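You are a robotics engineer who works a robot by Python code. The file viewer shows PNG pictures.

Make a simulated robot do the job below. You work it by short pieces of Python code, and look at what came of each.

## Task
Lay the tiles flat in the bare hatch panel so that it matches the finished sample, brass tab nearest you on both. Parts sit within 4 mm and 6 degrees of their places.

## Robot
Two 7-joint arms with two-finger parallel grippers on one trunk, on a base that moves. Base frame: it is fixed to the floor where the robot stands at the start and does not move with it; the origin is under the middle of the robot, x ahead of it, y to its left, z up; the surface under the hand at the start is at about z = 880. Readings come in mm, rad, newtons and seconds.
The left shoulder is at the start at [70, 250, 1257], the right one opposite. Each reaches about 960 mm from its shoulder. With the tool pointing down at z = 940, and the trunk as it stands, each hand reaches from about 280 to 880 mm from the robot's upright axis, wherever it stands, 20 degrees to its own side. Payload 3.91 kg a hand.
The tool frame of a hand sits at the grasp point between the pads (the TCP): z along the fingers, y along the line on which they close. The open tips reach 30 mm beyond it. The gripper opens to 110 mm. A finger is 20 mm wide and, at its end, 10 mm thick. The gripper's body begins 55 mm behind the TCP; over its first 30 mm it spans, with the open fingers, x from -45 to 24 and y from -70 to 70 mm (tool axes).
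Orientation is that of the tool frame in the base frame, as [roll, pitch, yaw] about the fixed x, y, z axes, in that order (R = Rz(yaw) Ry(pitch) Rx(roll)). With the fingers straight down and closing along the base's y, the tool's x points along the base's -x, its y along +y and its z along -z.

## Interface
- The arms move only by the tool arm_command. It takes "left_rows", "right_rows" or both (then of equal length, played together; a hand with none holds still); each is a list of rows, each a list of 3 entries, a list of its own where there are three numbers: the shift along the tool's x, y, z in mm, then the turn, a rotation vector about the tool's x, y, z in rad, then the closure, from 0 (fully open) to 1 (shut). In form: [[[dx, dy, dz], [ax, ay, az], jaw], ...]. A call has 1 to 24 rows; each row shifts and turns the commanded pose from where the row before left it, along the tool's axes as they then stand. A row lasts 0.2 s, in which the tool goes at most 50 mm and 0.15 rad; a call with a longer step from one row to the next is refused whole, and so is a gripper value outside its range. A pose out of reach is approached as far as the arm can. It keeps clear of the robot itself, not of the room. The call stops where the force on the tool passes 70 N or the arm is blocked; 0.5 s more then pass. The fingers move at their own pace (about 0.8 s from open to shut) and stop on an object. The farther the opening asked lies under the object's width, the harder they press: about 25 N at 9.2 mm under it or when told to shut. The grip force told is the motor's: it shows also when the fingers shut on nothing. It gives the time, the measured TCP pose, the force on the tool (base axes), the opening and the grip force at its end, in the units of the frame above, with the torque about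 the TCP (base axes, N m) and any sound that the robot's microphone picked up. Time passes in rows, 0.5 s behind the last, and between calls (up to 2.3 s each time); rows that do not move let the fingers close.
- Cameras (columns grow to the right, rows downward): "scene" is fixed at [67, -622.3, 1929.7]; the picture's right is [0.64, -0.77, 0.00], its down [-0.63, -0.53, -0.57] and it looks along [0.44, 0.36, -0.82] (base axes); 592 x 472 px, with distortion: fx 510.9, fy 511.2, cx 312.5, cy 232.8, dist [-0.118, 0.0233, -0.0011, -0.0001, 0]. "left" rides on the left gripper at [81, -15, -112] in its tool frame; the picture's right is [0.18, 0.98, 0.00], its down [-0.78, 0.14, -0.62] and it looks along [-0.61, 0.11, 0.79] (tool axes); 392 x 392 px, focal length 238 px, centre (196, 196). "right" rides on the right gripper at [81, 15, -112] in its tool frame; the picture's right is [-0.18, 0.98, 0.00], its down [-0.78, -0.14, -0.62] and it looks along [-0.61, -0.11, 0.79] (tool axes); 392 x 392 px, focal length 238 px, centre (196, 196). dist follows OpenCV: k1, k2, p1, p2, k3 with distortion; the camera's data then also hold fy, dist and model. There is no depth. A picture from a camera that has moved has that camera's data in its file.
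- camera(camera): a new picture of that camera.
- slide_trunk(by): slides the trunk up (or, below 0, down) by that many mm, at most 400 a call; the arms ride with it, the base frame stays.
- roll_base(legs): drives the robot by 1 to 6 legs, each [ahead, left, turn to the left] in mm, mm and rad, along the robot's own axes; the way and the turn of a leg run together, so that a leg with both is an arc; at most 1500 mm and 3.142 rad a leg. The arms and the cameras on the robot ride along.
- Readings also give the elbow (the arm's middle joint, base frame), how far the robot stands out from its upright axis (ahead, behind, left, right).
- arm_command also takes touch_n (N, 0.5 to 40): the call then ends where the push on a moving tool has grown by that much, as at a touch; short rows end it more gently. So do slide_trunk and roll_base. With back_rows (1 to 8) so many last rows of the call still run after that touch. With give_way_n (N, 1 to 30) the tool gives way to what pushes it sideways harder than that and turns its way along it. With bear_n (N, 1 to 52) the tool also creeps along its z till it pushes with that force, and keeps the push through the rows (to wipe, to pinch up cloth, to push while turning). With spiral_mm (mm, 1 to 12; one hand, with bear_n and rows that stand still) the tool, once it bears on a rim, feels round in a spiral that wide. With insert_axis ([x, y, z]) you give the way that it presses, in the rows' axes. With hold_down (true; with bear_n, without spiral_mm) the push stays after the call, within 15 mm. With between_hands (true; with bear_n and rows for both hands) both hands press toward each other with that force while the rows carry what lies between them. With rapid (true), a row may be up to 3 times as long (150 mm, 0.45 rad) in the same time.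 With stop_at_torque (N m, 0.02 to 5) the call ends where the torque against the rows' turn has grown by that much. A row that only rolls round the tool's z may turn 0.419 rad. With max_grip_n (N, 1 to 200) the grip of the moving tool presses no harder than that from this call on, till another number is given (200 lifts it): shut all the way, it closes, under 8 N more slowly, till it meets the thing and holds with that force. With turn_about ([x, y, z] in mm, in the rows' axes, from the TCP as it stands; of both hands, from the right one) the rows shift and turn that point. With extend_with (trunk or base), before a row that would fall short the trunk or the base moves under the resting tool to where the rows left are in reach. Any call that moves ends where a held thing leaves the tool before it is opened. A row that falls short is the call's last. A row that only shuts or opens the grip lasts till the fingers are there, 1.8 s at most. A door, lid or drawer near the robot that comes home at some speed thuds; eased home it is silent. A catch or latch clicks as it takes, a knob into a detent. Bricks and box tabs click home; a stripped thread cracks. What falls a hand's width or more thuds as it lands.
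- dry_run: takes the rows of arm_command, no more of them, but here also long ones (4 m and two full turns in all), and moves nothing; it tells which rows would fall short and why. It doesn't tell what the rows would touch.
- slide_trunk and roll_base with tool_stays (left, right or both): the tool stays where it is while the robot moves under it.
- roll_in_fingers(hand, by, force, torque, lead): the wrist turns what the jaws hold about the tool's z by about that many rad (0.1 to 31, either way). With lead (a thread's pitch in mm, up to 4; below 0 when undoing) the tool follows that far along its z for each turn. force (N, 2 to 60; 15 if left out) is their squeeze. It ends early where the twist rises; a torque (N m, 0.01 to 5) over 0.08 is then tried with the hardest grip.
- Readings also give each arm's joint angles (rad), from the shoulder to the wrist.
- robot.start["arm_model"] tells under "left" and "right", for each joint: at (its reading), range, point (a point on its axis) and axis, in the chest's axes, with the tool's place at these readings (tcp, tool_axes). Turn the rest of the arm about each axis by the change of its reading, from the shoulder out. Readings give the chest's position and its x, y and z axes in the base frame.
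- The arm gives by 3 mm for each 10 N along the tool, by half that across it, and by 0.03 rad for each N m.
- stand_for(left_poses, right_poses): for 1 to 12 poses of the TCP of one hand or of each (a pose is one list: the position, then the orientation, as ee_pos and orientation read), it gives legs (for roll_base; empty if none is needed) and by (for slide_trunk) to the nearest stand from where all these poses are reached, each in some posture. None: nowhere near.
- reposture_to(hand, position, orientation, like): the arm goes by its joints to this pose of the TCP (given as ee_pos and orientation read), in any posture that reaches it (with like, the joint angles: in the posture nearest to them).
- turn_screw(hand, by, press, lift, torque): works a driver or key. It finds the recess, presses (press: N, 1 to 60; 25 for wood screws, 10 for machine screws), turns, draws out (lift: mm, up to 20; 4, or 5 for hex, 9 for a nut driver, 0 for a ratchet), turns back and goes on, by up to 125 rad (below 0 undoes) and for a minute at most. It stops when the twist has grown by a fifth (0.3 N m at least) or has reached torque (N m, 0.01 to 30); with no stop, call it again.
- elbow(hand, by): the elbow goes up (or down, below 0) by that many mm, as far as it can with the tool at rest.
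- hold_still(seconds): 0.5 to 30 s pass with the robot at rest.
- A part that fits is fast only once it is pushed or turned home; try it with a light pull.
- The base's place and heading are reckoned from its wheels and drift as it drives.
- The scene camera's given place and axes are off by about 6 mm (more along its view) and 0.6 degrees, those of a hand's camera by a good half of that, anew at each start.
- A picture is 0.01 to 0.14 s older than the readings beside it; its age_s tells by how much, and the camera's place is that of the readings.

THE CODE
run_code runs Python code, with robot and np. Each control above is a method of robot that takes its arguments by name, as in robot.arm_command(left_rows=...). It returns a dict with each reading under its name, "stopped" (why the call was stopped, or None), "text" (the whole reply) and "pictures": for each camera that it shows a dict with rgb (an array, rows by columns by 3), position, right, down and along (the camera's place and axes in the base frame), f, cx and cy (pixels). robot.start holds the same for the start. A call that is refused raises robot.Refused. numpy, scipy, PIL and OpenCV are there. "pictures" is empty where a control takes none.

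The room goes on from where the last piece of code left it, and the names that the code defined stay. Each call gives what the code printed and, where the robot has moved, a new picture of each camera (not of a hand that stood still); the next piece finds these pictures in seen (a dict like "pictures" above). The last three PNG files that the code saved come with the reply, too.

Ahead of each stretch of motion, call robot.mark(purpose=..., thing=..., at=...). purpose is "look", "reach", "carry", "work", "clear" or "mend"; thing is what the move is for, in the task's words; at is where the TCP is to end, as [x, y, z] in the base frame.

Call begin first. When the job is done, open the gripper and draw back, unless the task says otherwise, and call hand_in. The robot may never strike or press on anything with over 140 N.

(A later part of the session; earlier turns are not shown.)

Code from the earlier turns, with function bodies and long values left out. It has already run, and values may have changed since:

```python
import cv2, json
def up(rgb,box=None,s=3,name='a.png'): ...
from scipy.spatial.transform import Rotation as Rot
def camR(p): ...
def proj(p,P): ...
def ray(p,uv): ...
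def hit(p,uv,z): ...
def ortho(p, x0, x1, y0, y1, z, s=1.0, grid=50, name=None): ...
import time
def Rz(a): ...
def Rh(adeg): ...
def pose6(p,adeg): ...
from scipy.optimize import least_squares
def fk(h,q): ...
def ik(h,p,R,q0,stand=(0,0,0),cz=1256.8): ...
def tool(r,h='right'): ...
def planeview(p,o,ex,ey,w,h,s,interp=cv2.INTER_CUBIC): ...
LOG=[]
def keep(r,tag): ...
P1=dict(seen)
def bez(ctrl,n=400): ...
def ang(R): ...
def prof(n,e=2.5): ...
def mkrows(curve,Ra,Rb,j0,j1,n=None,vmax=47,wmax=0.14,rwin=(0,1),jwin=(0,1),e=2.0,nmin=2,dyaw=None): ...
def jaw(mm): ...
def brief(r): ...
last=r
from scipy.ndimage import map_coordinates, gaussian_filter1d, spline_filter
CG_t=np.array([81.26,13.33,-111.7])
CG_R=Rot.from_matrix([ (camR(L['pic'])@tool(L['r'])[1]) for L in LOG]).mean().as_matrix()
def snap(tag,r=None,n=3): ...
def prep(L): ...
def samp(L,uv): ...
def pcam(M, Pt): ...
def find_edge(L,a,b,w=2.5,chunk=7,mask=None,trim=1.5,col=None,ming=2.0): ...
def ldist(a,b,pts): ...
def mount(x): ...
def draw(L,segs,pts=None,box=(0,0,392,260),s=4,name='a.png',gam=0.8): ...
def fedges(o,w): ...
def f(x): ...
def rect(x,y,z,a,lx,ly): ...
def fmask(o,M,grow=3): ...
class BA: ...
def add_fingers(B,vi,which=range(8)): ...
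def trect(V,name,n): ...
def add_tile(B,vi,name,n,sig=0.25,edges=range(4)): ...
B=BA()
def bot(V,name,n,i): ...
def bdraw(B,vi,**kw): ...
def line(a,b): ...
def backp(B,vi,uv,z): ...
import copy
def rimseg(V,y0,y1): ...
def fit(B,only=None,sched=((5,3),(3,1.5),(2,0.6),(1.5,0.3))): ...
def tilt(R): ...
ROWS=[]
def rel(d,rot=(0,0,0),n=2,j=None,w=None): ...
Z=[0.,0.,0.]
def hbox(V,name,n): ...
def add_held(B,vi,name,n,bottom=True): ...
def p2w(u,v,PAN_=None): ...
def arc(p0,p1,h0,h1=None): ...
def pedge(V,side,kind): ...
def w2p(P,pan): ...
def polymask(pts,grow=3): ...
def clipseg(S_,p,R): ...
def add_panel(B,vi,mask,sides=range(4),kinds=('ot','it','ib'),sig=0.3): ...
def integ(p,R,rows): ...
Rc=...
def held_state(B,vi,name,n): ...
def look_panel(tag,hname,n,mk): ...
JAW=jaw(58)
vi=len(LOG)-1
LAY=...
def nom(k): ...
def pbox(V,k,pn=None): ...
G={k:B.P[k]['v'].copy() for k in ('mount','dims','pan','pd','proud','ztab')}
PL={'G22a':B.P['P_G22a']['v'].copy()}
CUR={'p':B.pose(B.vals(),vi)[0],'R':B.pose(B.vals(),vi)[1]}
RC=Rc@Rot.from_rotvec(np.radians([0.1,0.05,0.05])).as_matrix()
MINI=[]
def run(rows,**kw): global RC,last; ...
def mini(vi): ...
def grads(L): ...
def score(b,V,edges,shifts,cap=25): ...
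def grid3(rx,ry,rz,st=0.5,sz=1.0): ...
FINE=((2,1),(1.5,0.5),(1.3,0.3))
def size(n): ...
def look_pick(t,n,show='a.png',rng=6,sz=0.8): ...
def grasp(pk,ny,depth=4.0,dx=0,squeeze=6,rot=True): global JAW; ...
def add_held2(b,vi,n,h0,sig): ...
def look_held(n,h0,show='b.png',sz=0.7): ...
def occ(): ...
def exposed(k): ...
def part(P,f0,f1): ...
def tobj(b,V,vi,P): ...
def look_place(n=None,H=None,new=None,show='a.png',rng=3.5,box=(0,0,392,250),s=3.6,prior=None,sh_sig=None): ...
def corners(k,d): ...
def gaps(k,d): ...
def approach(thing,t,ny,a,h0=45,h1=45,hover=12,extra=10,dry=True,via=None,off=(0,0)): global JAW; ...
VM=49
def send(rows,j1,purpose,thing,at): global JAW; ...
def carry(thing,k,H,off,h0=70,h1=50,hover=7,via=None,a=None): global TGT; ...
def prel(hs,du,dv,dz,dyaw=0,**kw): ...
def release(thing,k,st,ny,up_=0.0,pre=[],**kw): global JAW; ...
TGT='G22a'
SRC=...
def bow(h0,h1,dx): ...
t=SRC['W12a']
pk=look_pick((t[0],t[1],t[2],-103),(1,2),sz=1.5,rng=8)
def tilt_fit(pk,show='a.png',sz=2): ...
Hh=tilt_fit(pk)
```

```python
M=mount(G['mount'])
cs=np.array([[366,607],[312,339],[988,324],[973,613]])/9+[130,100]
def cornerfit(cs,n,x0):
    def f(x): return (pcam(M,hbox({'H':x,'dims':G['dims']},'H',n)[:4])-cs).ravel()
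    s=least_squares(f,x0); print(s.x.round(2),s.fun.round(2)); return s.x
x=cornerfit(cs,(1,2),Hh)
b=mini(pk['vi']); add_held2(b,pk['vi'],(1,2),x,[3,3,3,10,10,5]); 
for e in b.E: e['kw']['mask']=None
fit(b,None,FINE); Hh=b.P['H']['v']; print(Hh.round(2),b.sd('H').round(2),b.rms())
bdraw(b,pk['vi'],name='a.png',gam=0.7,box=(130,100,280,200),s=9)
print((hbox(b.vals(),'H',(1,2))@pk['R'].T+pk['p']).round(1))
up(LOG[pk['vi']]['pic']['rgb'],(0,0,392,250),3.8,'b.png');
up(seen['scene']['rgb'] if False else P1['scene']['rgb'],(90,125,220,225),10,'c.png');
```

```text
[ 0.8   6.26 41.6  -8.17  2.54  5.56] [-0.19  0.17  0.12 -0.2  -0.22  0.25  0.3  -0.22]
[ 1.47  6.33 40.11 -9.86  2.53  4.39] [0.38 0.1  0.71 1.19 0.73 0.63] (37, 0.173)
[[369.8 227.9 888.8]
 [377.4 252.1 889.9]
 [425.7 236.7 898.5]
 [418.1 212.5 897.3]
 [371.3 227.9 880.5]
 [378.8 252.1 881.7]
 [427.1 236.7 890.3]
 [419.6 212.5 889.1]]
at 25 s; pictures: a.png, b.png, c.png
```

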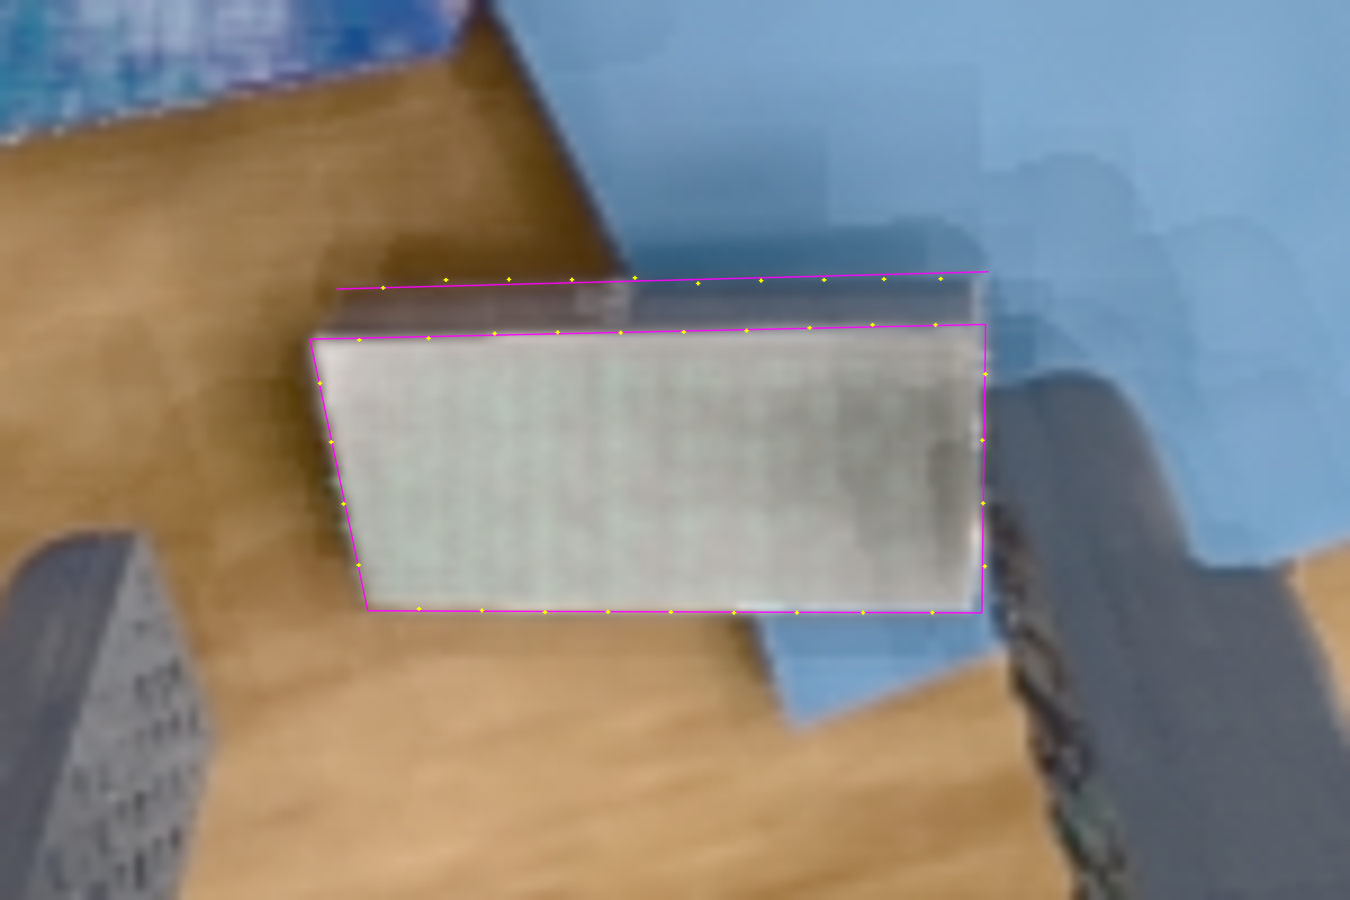

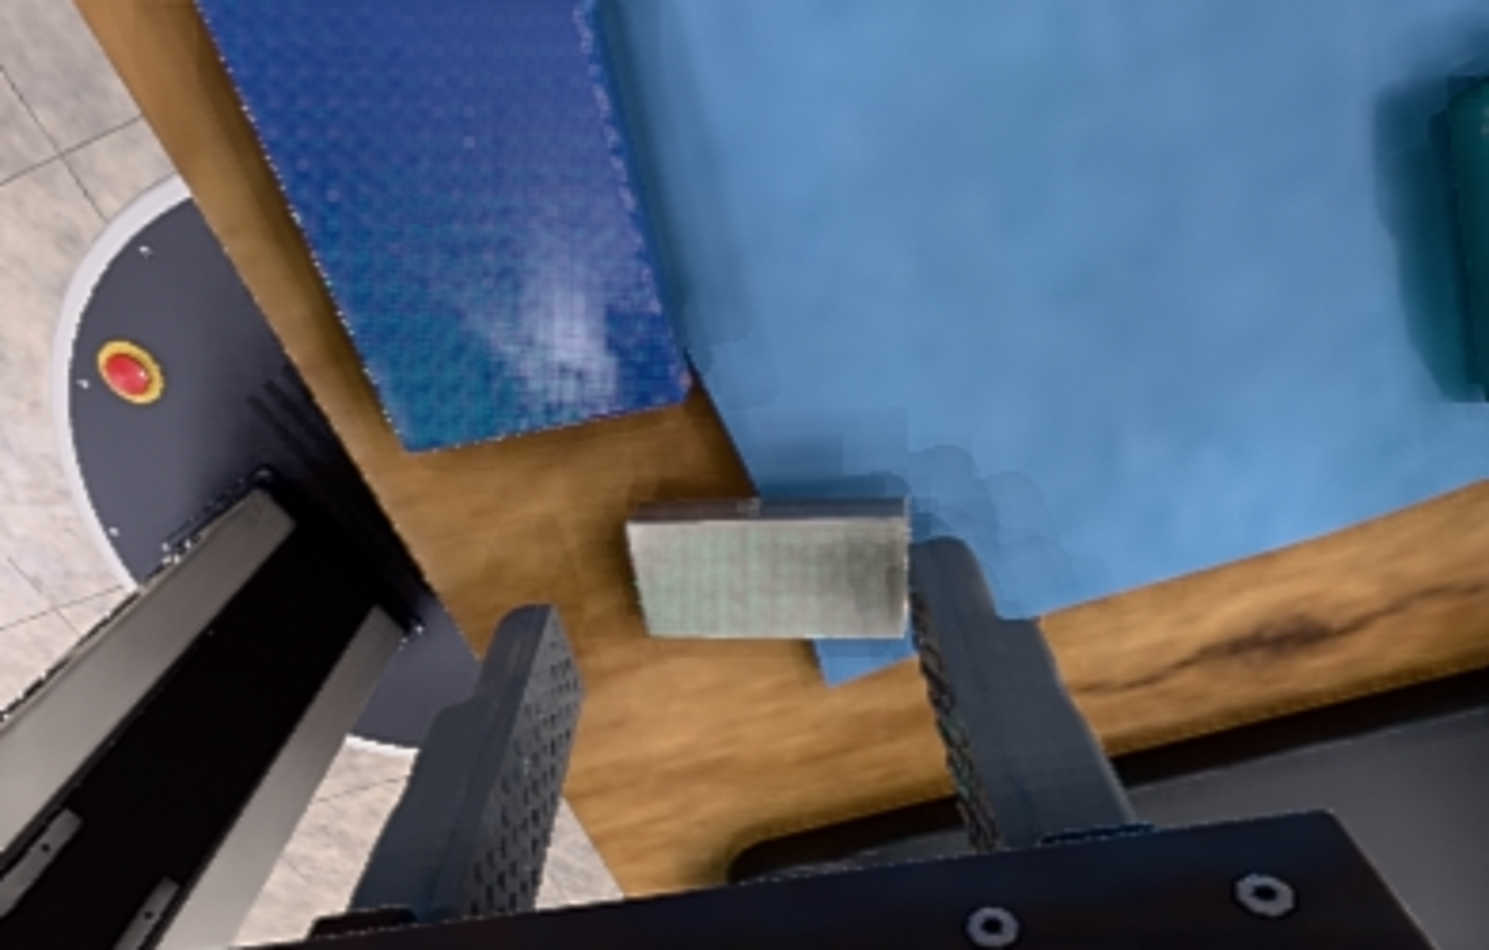

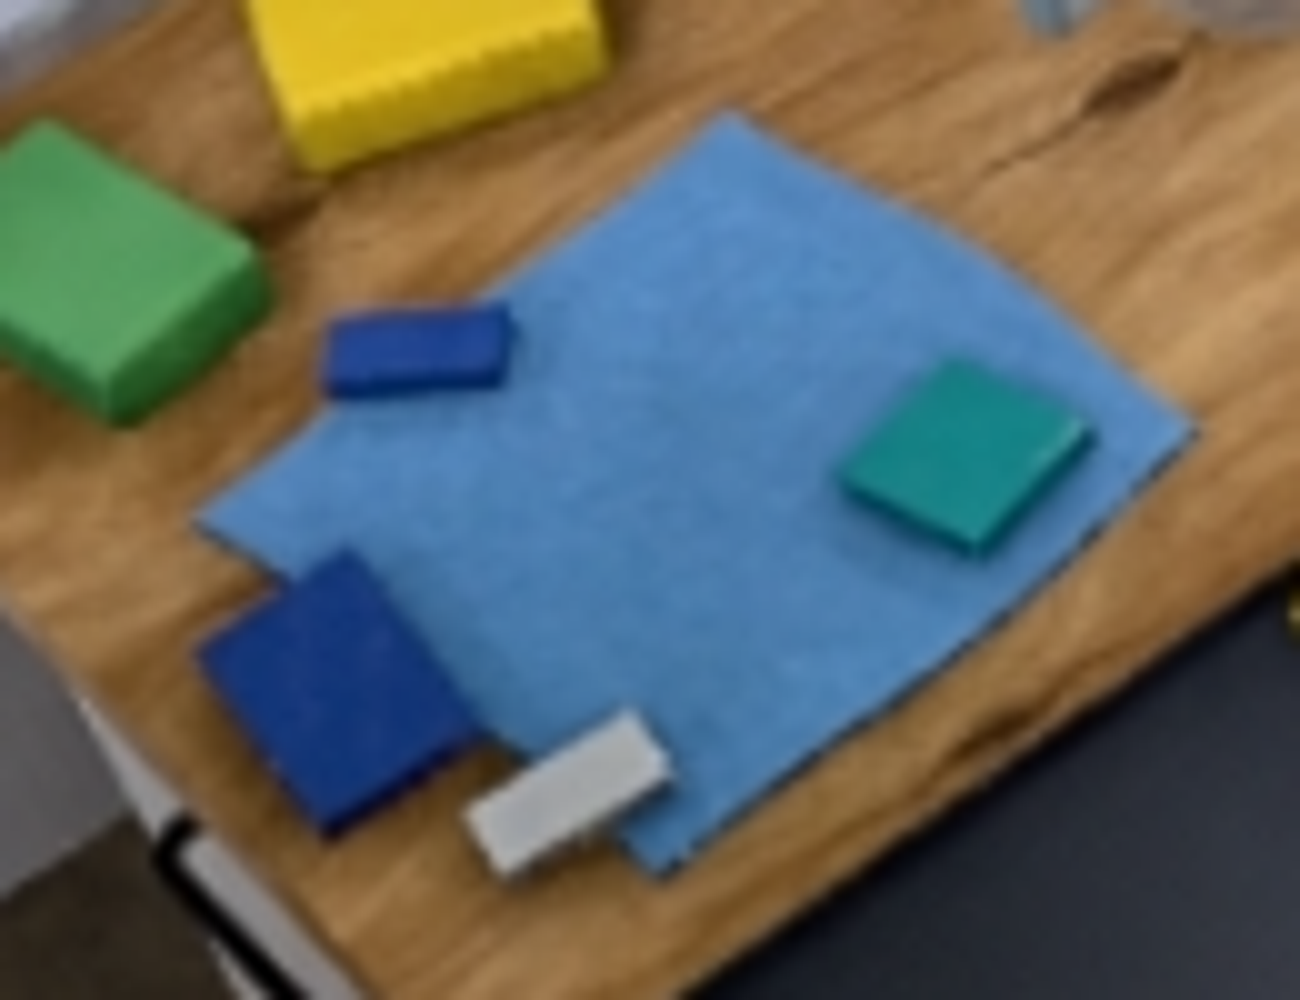

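```python
def to_tile(H,tipz,n=4,j=None,dx=0,vert=None):
    """rows that square the hand to a tile seen at H (tool frame), its top ending at tool z = tipz"""
    Rt=cv2.Rodrigues(np.radians(H[3:6]))[0]; d=H[:3]+Rt@np.array([dx,0,-tipz])
    c=bez([np.zeros(3),d-Rt[:,2]*(vert if vert else 0.6*d[2]),d]); 
    f=prof(n,1.5); s=np.r_[0,np.cumsum(np.linalg.norm(np.diff(c,axis=0),axis=1))]; P=np.stack([np.interp(f*s[-1],s,c[:,i]) for i in range(3)],1)
    g=np.minimum(1,np.arange(n+1)/(n-1)); Rs=[Rot.from_rotvec(np.radians(H[3:6])*x).as_matrix() for x in g]
    return [[[float(v) for v in Rs[i].T@(P[i+1]-P[i])],[float(v) for v in Rot.from_matrix(Rs[i].T@Rs[i+1]).as_rotvec()],JAW if j is None else j] for i in range(n)]
def look_tilt(n,h0,sig=[2,2,2,3,3,2],show='a.png',rng=3):
    L=snap('pickt'); vi=len(LOG)-1; b=mini(vi); es=add_held2(b,vi,n,h0,sig)
    sh=grid3(rng,rng,0,0.5); s=score(b,b.vals(),es,sh); b.P['H']['v'][:3]+=sh[s.argmax()]
    fit(b,None,((2.5,1.5),)+FINE); H=b.P['H']['v'].copy(); print('tile',H.round(2),'+-',b.sd('H').round(2),b.rms()); CUR['p'],CUR['R']=L['p'],L['R']
    print((hbox(b.vals(),'H',n)@L['R'].T+L['p'])[4:].round(1).tolist())
    if show: bdraw(b,vi,name=show,gam=0.7,box=(110,85,290,230),s=6)
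    MINI.append(b); return H
Hh=(Hh+x)/2
run(to_tile(Hh,35))
Hh=look_tilt((1,2),[0,0,35,0,0,0])
```

```text
t 26.2 p [392.3 231.2 927.3] a -107.69 tilt [-8.91  2.63] open 60.6 grip 0.1 F [-0.7, -0.4, -0.2] res [-0.03 -0.23 -0.11]
tile [ 0.35 -0.12 35.13 -0.52 -0.15 -0.13] +- [0.29 0.1  0.53 1.22 0.74 0.62] (38, 0.144)
[[371.7, 227.1, 880.1], [379.4, 251.3, 881.2], [427.6, 235.6, 889.6], [420.0, 211.4, 888.5]]
at 26 s; pictures: scene, right, a.png
```

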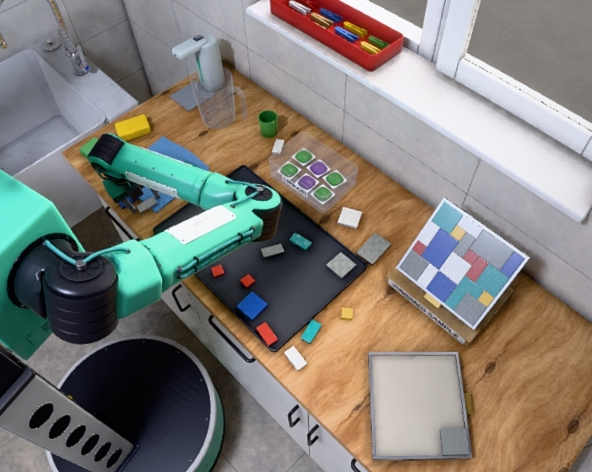

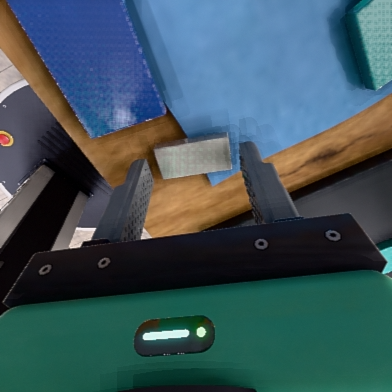

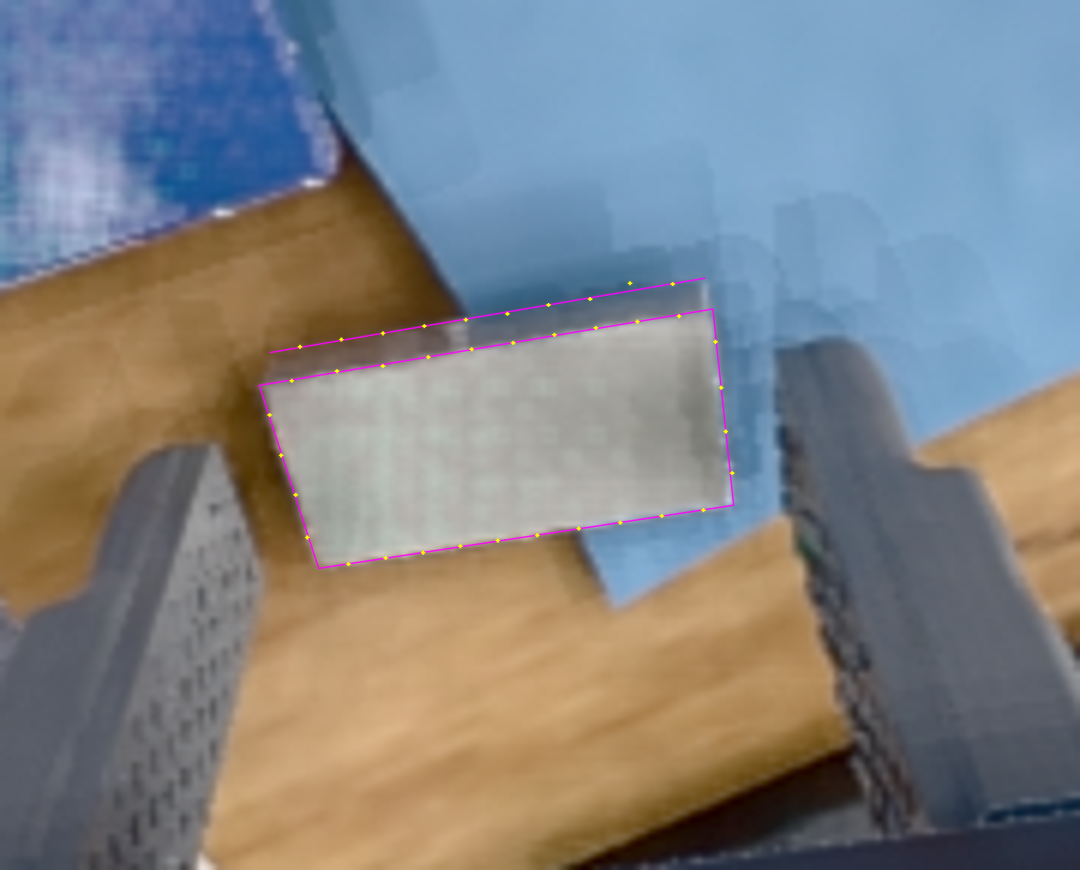

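```python
def grasp_t(H,ny,depth=4.0,squeeze=6,rot=1.0,dx=0):
    global JAW
    rows=rel(H[:3]+[dx,0,-(30-depth)],rot=np.array(H[3:6])*rot,w=[3,3,1.5]); JAW=jaw(size(ny)-squeeze)
    return run(rows+[[Z,Z,JAW]])
grasp_t(Hh,2,rot=0.5)
H=look_held((1,2),[0,0,26,0,0,0])
```

```text
t 27.6 p [393.8 231.  918. ] a -107.69 tilt [-9.03  2.97] open 50.8 grip 12.1 F [-0.3, 0.4, 0.1] res [0.12 0.2  0.01]
held [ 0.16 -0.   25.79 -0.1  -0.26  0.09] +- [0.34 0.59] (30, 0.161)
at 28 s; pictures: scene, right, b.png
```

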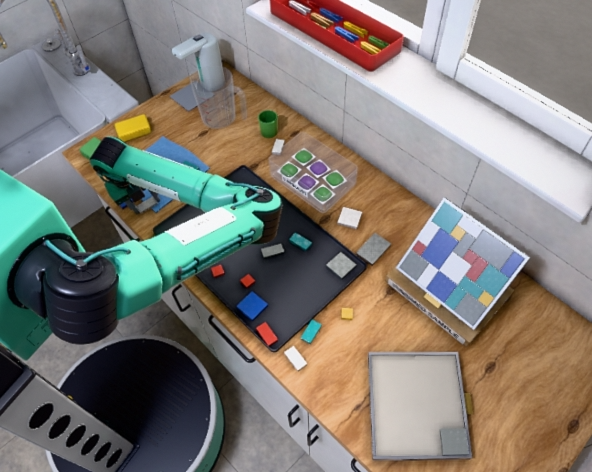

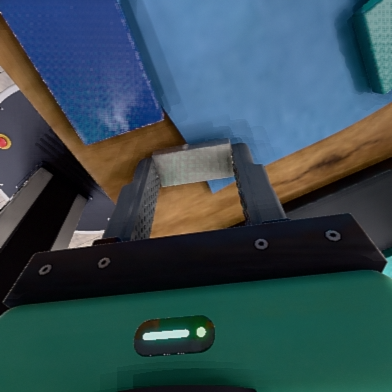

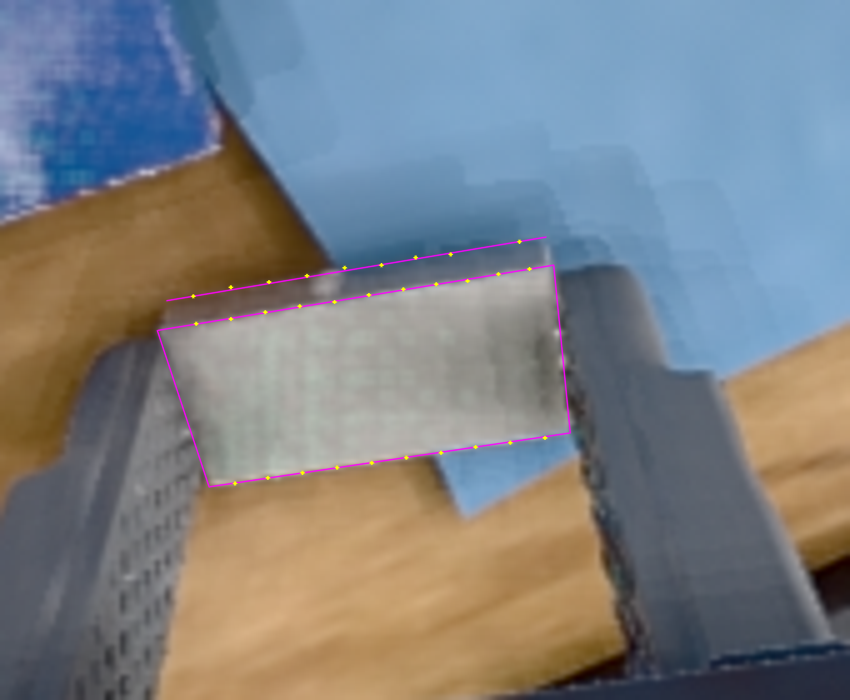

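```python
carry('white oblong tile','W12a',H,np.array([0.5,0.5]),via=bow(70,70,150))
st=look_place((1,2),H)
```

```text
22 rows
t 32.5 p [ 434.4 -672.8  941.9] a -140.58 tilt [-0.32 -0.  ] open 50.8 grip 12.1 F [-0.9, 0.7, 0.3] res [-0.32 -0.    0.07]
place: rms (81, 0.118) dv [ 0.5 -0.4 -0.2] tip over tiles 11.29
  H [ 0.41 -0.   25.76 -0.1  -1.06  0.09] off [ 0.55 -0.29] yaw -0.18 bottom over tiles [7.2 6.7 7.1 7.6] gaps(-v,+u,+v,-u) [  0.96 130.55 131.55   2.23] changes {'G22a': [-0.0, 0.4, -0.0]}
at 32 s; pictures: scene, right, a.png
```

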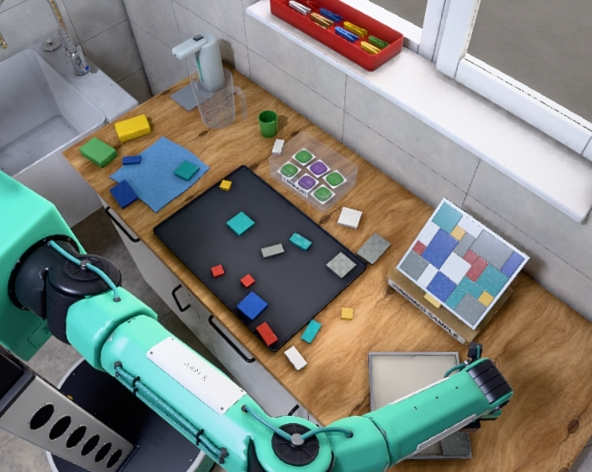

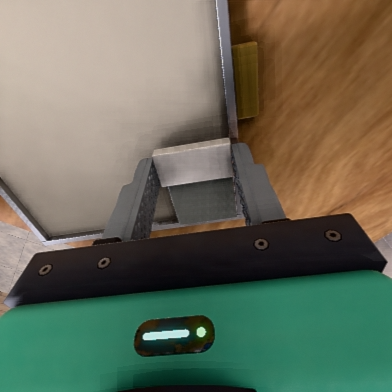

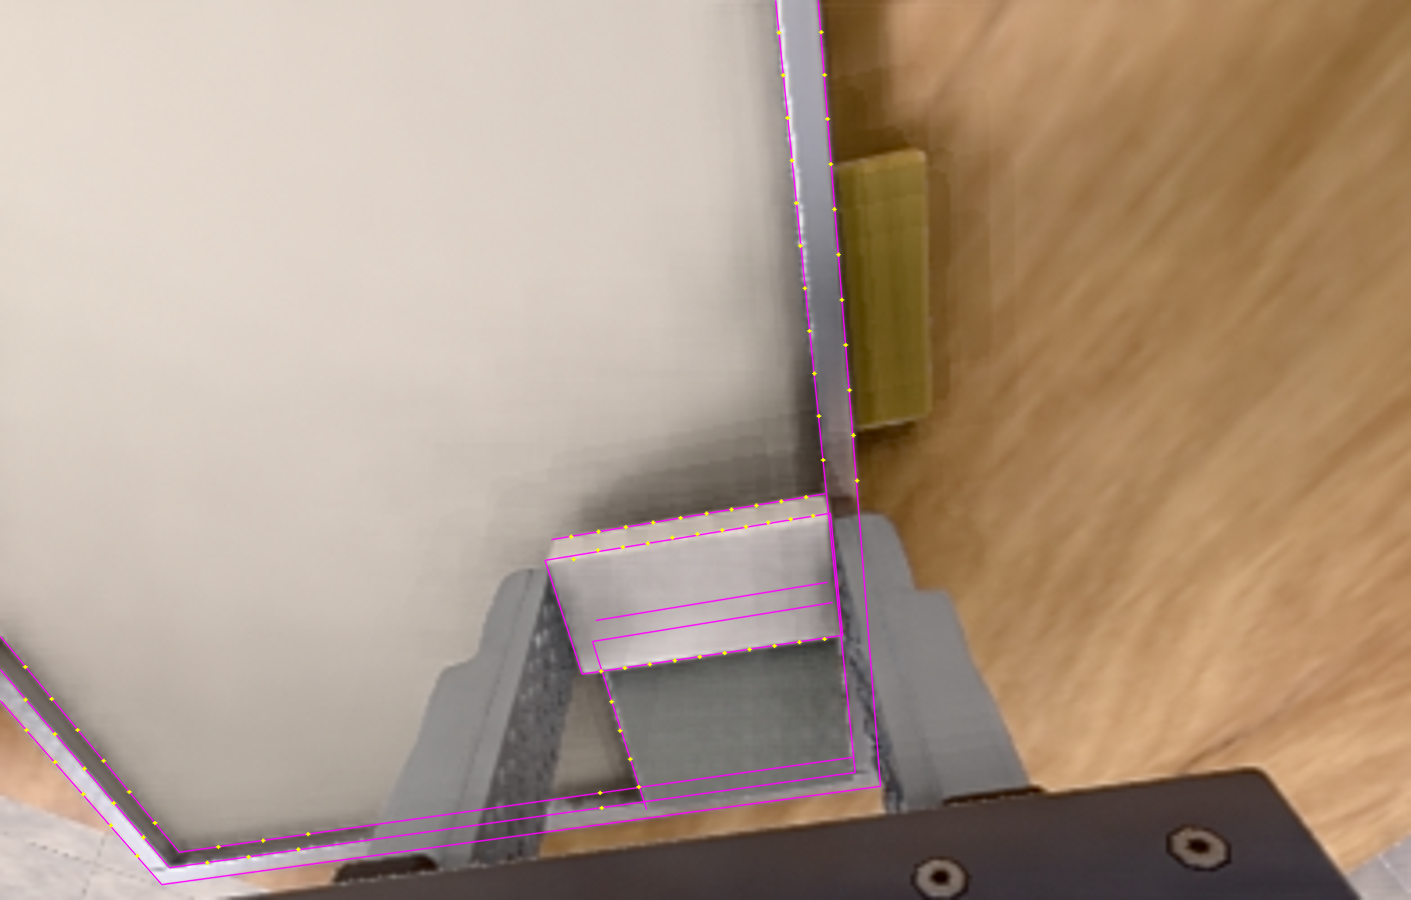

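```python
def insert(st,entry,final,tip,touch=3.5,dyaw=None,eng=1.5):
    off=st['c']-nom(TGT); e=np.array(entry)-off; f=np.array(final)-np.array(entry)
    dz=st['tip']-tip; d1=min(dz,st['zb'].mean()+eng); dy=(-st['yaw'] if abs(st['yaw'])>0.35 else 0) if dyaw is None else dyaw
    rows=prel(st,e[0],e[1],-0.5*d1,dyaw=dy,w=[1])+prel(st,0,0,-0.5*d1,w=[1.3,1])+prel(st,f[0],f[1],-(dz-d1),w=[1,1])
    return run(rows,touch_n=touch)
insert(st,(-0.4,-0.1),(-1.3,-0.6),-0.3)
st=look_place((1,2),st['H'])
```

```text
t 34.5 p [ 431.7 -672.6  930.8] a -140.7 tilt [ 0.21 -0.11] open 50.8 grip 12.1 F [0.6, 0.4, 0.3] res [ 0.23 -0.11  0.18]
place: rms (70, 0.076) dv [ 0.2 -0.5 -0.4] tip over tiles -0.16
  H [ 0.41 -0.   25.77 -0.14 -1.19  0.15] off [-1.41  0.88] yaw -0.27 bottom over tiles [-4.  -4.5 -4.6 -4. ] gaps(-v,+u,+v,-u) [  2.12 132.47 130.35   0.25] changes {'G22a': [-0.0, 0.3, -0.1]}
at 34 s; pictures: scene, right, a.png
```

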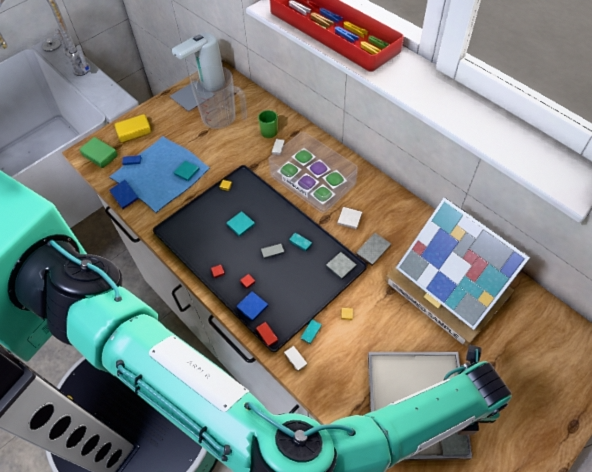

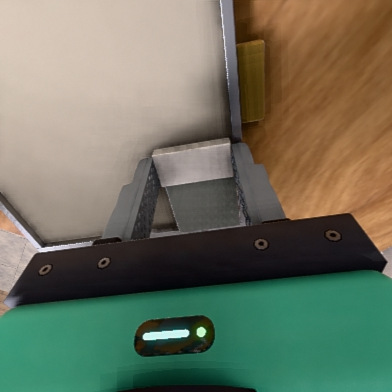

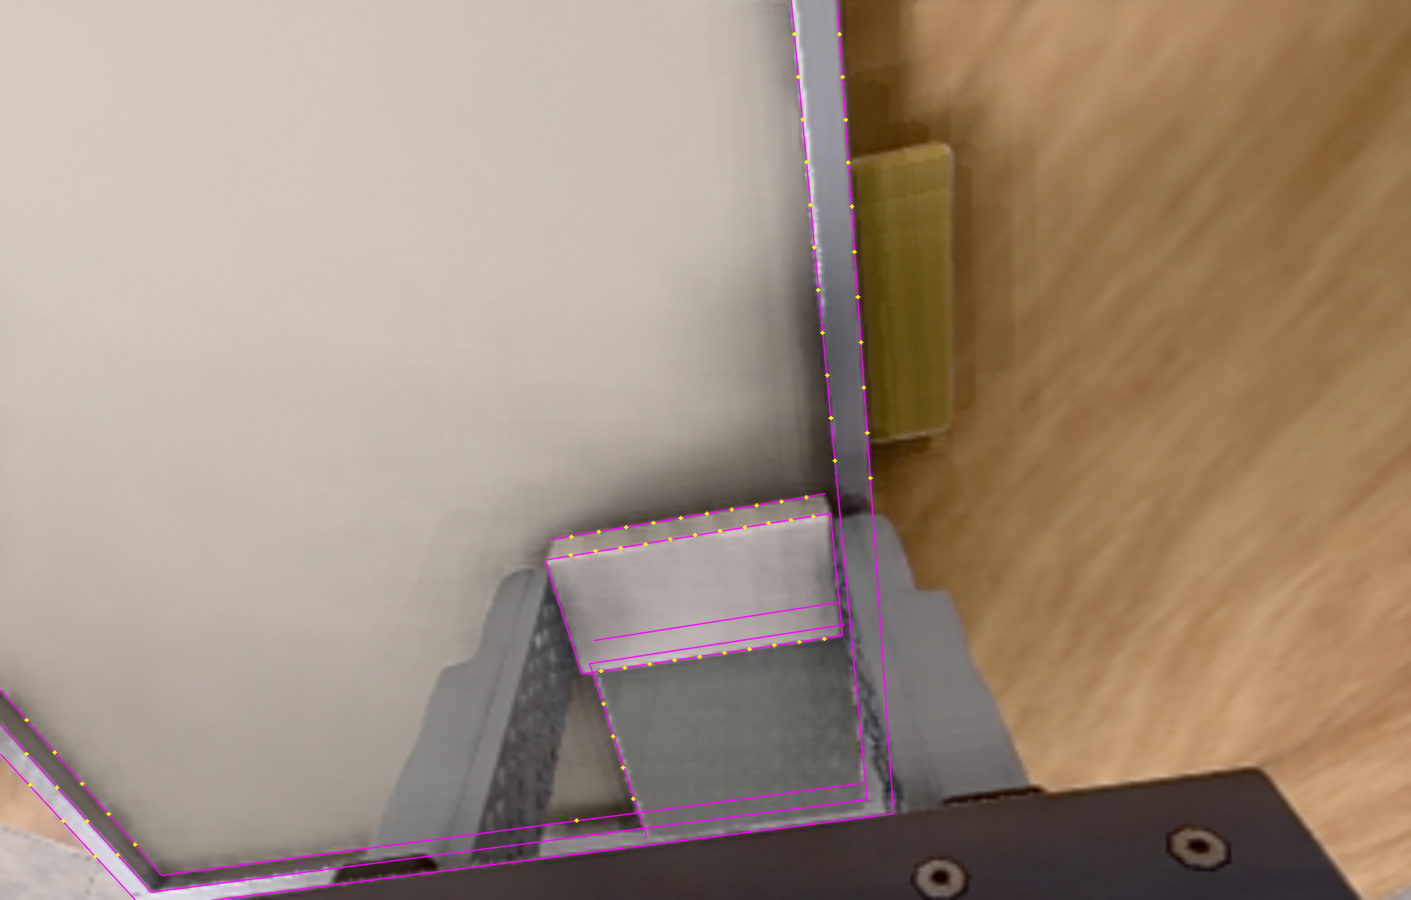

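```python
run(prel(st,0,-1.5,-0.6,w=[1,1]),touch_n=3.5)
st=look_place((1,2),st['H'])
for L in LOG[6:]: print(L['tag'],L['r']['right_joint angles'],tilt(L['R']),round(ang(L['R']),2))
```

```text
t 35.1 p [ 432.9 -674.9  931. ] a -140.7 tilt [0.32 0.  ] open 50.8 grip 12.0 F [0.3, 1.1, 0.6] res [0.33 0.01 0.17]
place: rms (69, 0.123) dv [ 0.2 -0.3 -0.8] tip over tiles -0.99
  H [ 0.4   0.   25.79 -0.15 -1.16  0.19] off [-1.3  -0.38] yaw -0.25 bottom over tiles [-4.8 -5.4 -5.4 -4.9] gaps(-v,+u,+v,-u) [  0.86 132.37 131.62   0.37] changes {}
p1 [0.915, 1.799, -1.407, 1.225, -1.26, 1.176, -1.166] [-0.12 -0.05] -140.21
p2 [0.894, 1.772, -1.463, 1.215, -1.22, 1.1, -1.169] [-0.04  0.39] -140.77
p3 [0.885, 1.752, -1.477, 1.194, -1.208, 1.08, -1.178] [-0.06  0.35] -140.72
p4 [0.883, 1.752, -1.48, 1.192, -1.206, 1.077, -1.182] [-0.11  0.24] -140.75
r1 [0.883, 1.754, -1.478, 1.192, -1.206, 1.08, -1.182] [-0.07  0.22] -140.75
place [0.883, 1.754, -1.478, 1.192, -1.206, 1.08, -1.182] [-0.07  0.22] -140.75
pick [1.14, 0.197, -1.503, 1.908, -1.976, 1.688, 0.482] [ 0.15 -0.21] -103.07
pickt [1.15, 0.182, -1.566, 1.96, -2.138, 1.714, 0.637] [-8.92  2.64] -107.72
held [1.14, 0.185, -1.58, 1.951, -2.159, 1.695, 0.63] [-9.1  3. ] -107.77
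place [1.051, 1.73, -1.52, 1.246, -1.335, 1.155, -1.065] [-0.36 -0.06] -140.61
place [1.037, 1.717, -1.538, 1.23, -1.316, 1.138, -1.077] [ 0.19 -0.1 ] -140.7
place [1.037, 1.712, -1.538, 1.222, -1.311, 1.136, -1.084] [ 0.23 -0.02] -140.62
at 35 s; pictures: scene, a.png
```

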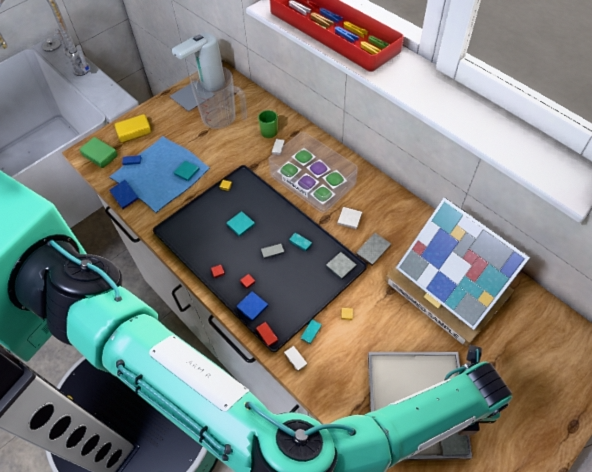

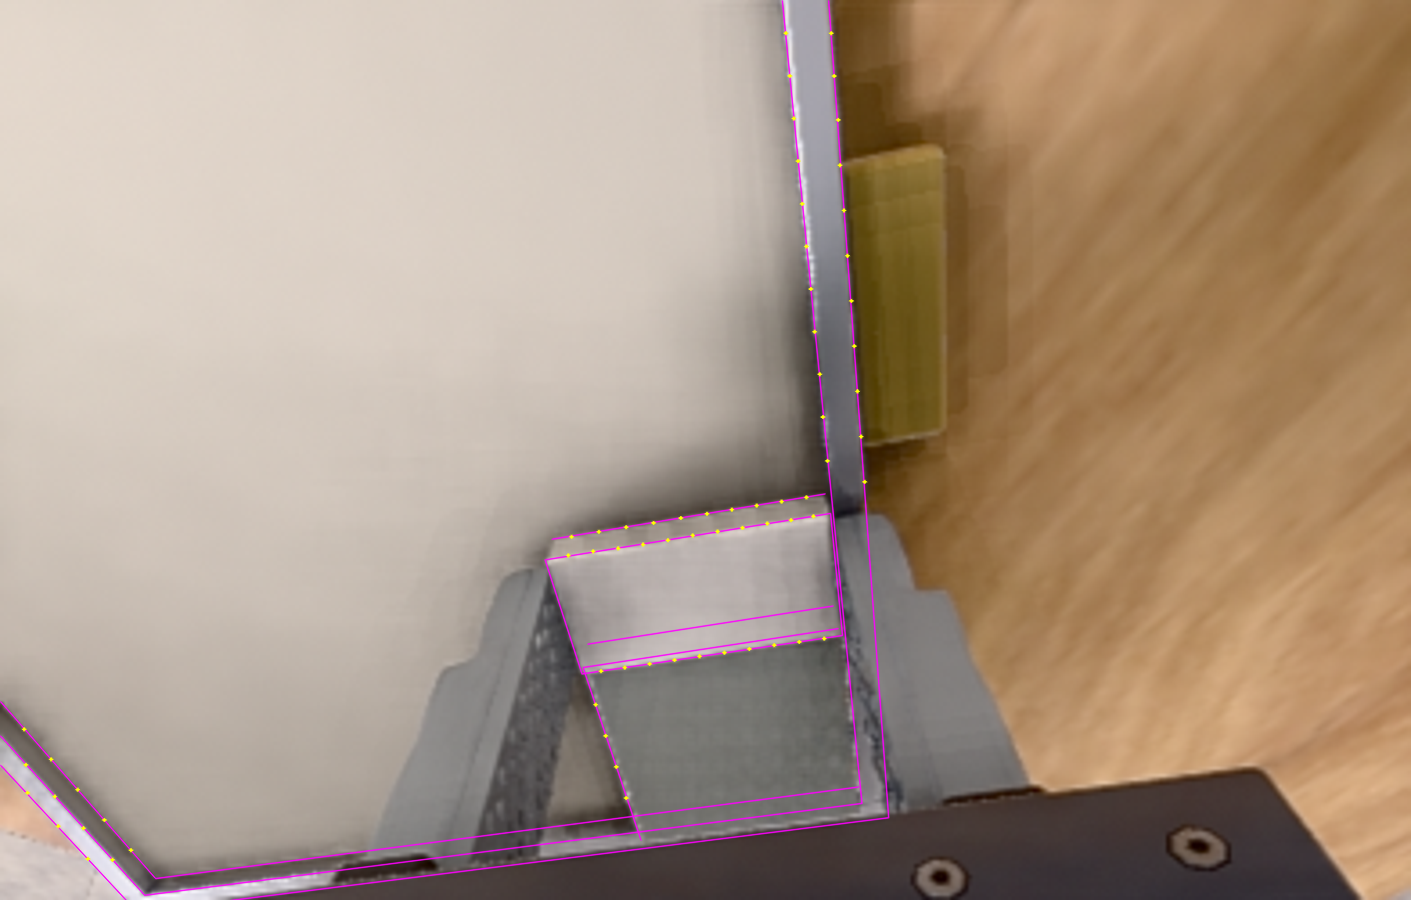

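```python
st=release('white oblong tile','W12a',st,2,box=(120,20,300,240),s=5)
```

```text
t 35.7 p [ 432.8 -675.3  930.7] a -140.7 tilt [ 0.32 -0.11] open 57.6 grip 0.1 F [-0.6, -1.0, 0.6] res [ 0.3  -0.11  0.15]
place: rms (56, 0.102) dv [ 0.4 -0.3 -0.6] tip over tiles -1.04
  laid W12a [-1.29 -0.38 -0.35] gaps [  0.84 132.31 131.59   0.35] changes {}
at 36 s; pictures: scene, right, a.png
```

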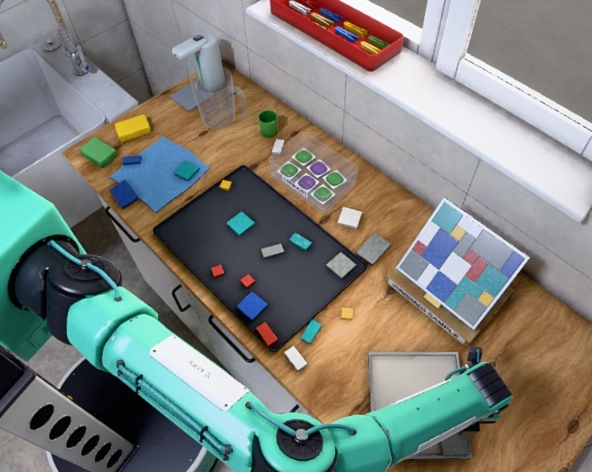

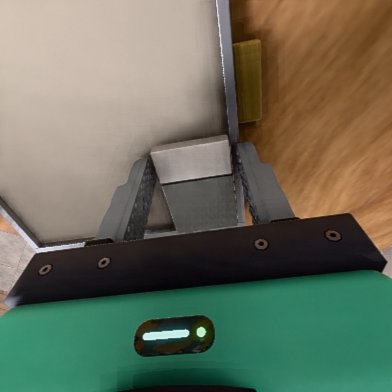

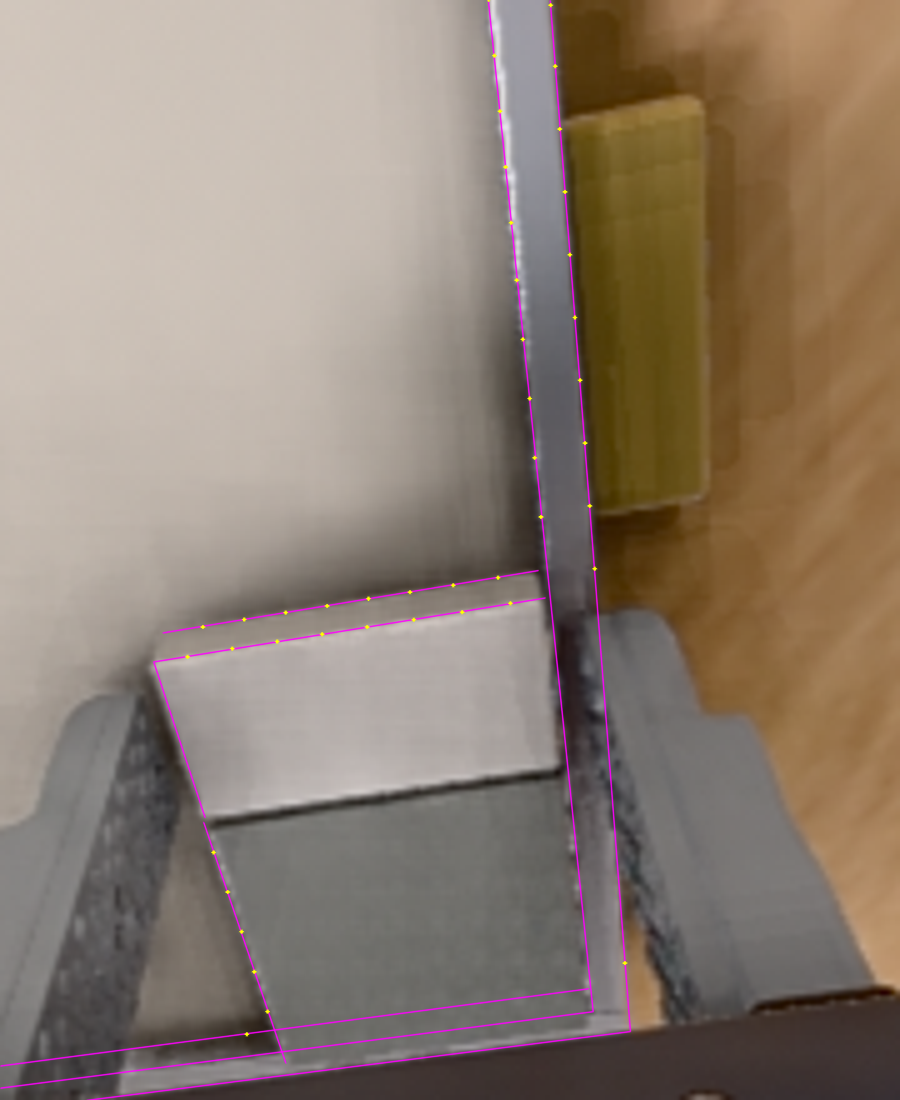

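```python
def seam_profile(st,k1,k2,sd,f0=0.15,f1=0.85,half=4):
    b=st['b']; V=b.vals(); V.update({'P_'+k:v for k,v in PL.items()}); bx=pbox(V,k1); P=part(bx[[sd,(sd+1)%4]],f0,f1); d=P[1]-P[0]; nr=np.array([d[1],-d[0],0])/np.linalg.norm(d)
    off=np.arange(-half,half+.01,0.25); pts=P[0]+np.linspace(0,1,40)[:,None,None]*d+off[None,:,None]*nr
    return off,samp(LOG[st['vi']],tobj(b,V,st['vi'],pts)).mean(0)
off,pf=seam_profile(st,'G22a','W12a',1); print(np.c_[off,pf.mean(1)].round(1).T.tolist())
print(backp(st['b'],st['vi'],np.array([[572,128],[702,108],[706,496],[597,515]])/5+[120,20],886).round(1))
for z in (884,888,892):
    for bb,v_,uv in ((st['b'],st['vi'],np.array([[597,515],[706,496]])/5+[120,20]),(B,6,np.array([[1237,256],[1352,233]])/5.5),(B,9,np.array([[1296,315],[1432,288]])/5.5)):
        print(z,v_,w2p(backp(bb,v_,uv,z),G['pan']).round(1).tolist())
```

```text
[[-4.0, -3.8, -3.5, -3.2, -3.0, -2.8, -2.5, -2.2, -2.0, -1.8, -1.5, -1.2, -1.0, -0.8, -0.5, -0.2, 0.0, 0.2, 0.5, 0.8, 1.0, 1.2, 1.5, 1.8, 2.0, 2.2, 2.5, 2.8, 3.0, 3.2, 3.5, 3.8, 4.0], [83.6, 83.6, 83.7, 84.2, 85.2, 86.4, 86.7, 84.6, 78.6, 68.2, 54.2, 39.3, 27.0, 20.9, 23.7, 36.6, 59.0, 88.1, 118.7, 144.7, 161.6, 168.1, 166.8, 162.2, 158.0, 155.5, 154.7, 154.6, 154.5, 154.3, 153.9, 153.4, 152.8]]
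[[ 503.  -663.4  886. ]
 [ 511.5 -674.8  886. ]
 [ 477.3 -702.7  886. ]
 [ 468.2 -691.5  886. ]]
884 18 [[-25.3, -100.3], [-25.3, -114.9]]
884 6 [[-22.8, -99.6], [-22.9, -114.5]]
884 9 [[-23.2, -100.8], [-23.3, -114.9]]
888 18 [[-23.6, -99.9], [-23.6, -114.1]]
888 6 [[-22.3, -99.3], [-22.4, -113.9]]
888 9 [[-22.5, -100.3], [-22.7, -114.1]]
892 18 [[-21.9, -99.4], [-22.0, -113.3]]
892 6 [[-21.8, -98.9], [-21.9, -113.2]]
892 9 [[-21.9, -99.8], [-22.0, -113.2]]
at 36 s; pictures: none, as the robot has not moved
```

```python
def tabedge(V,i):
    u0,v1,z=V['tab']; H=V['pd'][1]/2+V['pd'][2]+1
    P=[[(u0,-H),(u0,v1)],[(u0,v1),(20,v1)]][i]
    return np.array([np.r_[p2w(u,v,V['pan']),z] for u,v in P])
def add_tab(b,vi,mk):
    for i in (0,1): b.edge(vi,lambda V,i=i:tabedge(V,i),['tab','pan','pd'],mask=mk,sig=0.3 if i==0 else 0.6,ming=4,trim=2,chunk=5 if i==0 else 12,w=1.5,col=[-1,-1,-0.6] if i==0 else None)
def merge(minis,extra=True):
    g=BA()
    g.par('mount',G['mount'],[0.3,0.25,0.4,0.0012,0.0018,0.0014],mean=M0); g.par('dims',G['dims'],[1e-6]*3)
    g.par('pan',G['pan'],[2,2,1]); g.par('pd',G['pd'],[1,1,0.3,1.5,1.5],mean=[210,184,6,898.3,892.5]); g.par('proud',G['proud'],[0.6],mean=[2.5]); g.par('ztab',G['ztab'],1e-6); g.par('tab',G['tab'],[1,1,2])
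    for b in minis:
        for k,p in b.P.items():
            if k[0]=='v': g.P[k]=copy.deepcopy(p)
            elif k.startswith('P_') and k not in g.P: g.par(k,PL[k[2:]],[1,1,0.6])
        g.E+=[e for e in b.E if e['frame']=='w' and 'pan' in e['deps']]
    return g
M0=G['mount'].copy(); G['tab']=np.array([-21.9,-113.2,892.])
b0=BA(); 
for v_ in (6,7,8,9): b0.P['v%d'%v_]=copy.deepcopy(B.P['v%d'%v_]); b0.P['v%d'%v_]['s'][:]=[0.8]*3+[0.002]*3
b0.E=[e for e in B.E if e['vi'] in (6,7,8,9) and 'pan' in e['deps']]
PM=lambda:[b0]+[b for b in MINI if any('pan' in e['deps'] for e in b.E)]
g=merge(PM()); n0=len(g.E)
for v_ in sorted({e['vi'] for e in g.E}): add_tab(g,v_,fmask(LOG[v_]['r']['right_opening'],M,2))
def redetect(g,es,w):
    V=g.vals()
    for e in es:
        a,c=g.seg(V,e); kw=dict(e['kw']); kw['w']=min(w,kw.get('w',9)); e['pts'],e['st']=find_edge(LOG[e['vi']],a,c,**kw)
t0=time.time()
for it in range(2): redetect(g,g.E[n0:],1.5); g.solve(it=2,rob=0.35)
g.show(['mount','pan','pd','proud','tab','P_G22a','P_W12a']); print(time.time()-t0)
print([(e['vi'],ldist(*g.seg(g.vals(),e),e['pts']).mean().round(2),e['st'].mean().round()) for e in g.E[n0::2] if len(e['pts'])])
bdraw(g,18,name='a.png',box=(120,20,300,240),s=5);
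```

```text
mount [ 0.3257  2.4944  0.0344  0.0031  0.0032 -0.0021] +- [0.297  0.2482 0.3783 0.0011 0.0015 0.0014]
pan [ 423.22 -598.46   39.46] +- [0.66 0.5  0.1 ]
pd [209.92 184.01   5.87 898.72 893.17] +- [0.8  0.64 0.04 0.63 0.64]
proud [2.48] +- [0.56]
tab [ -22.08 -113.82  892.27] +- [0.49 0.4  0.99]
P_G22a [-1.4   0.09 -0.06] +- [0.42 0.23 0.22]
P_W12a [-1.09 -0.38 -0.34] +- [0.49 1.   0.34]
0.5072987079620361
[(6, np.float64(0.02), np.float64(55.0)), (7, np.float64(0.02), np.float64(64.0)), (8, np.float64(-0.0), np.float64(54.0)), (9, np.float64(-0.01), np.float64(60.0)), (11, np.float64(-0.01), np.float64(56.0)), (15, np.float64(-0.02), np.float64(54.0)), (16, np.float64(0.0), np.float64(44.0)), (17, np.float64(-0.0), np.float64(49.0)), (18, np.float64(0.02), np.float64(36.0))]
at 36 s; pictures: a.png
```

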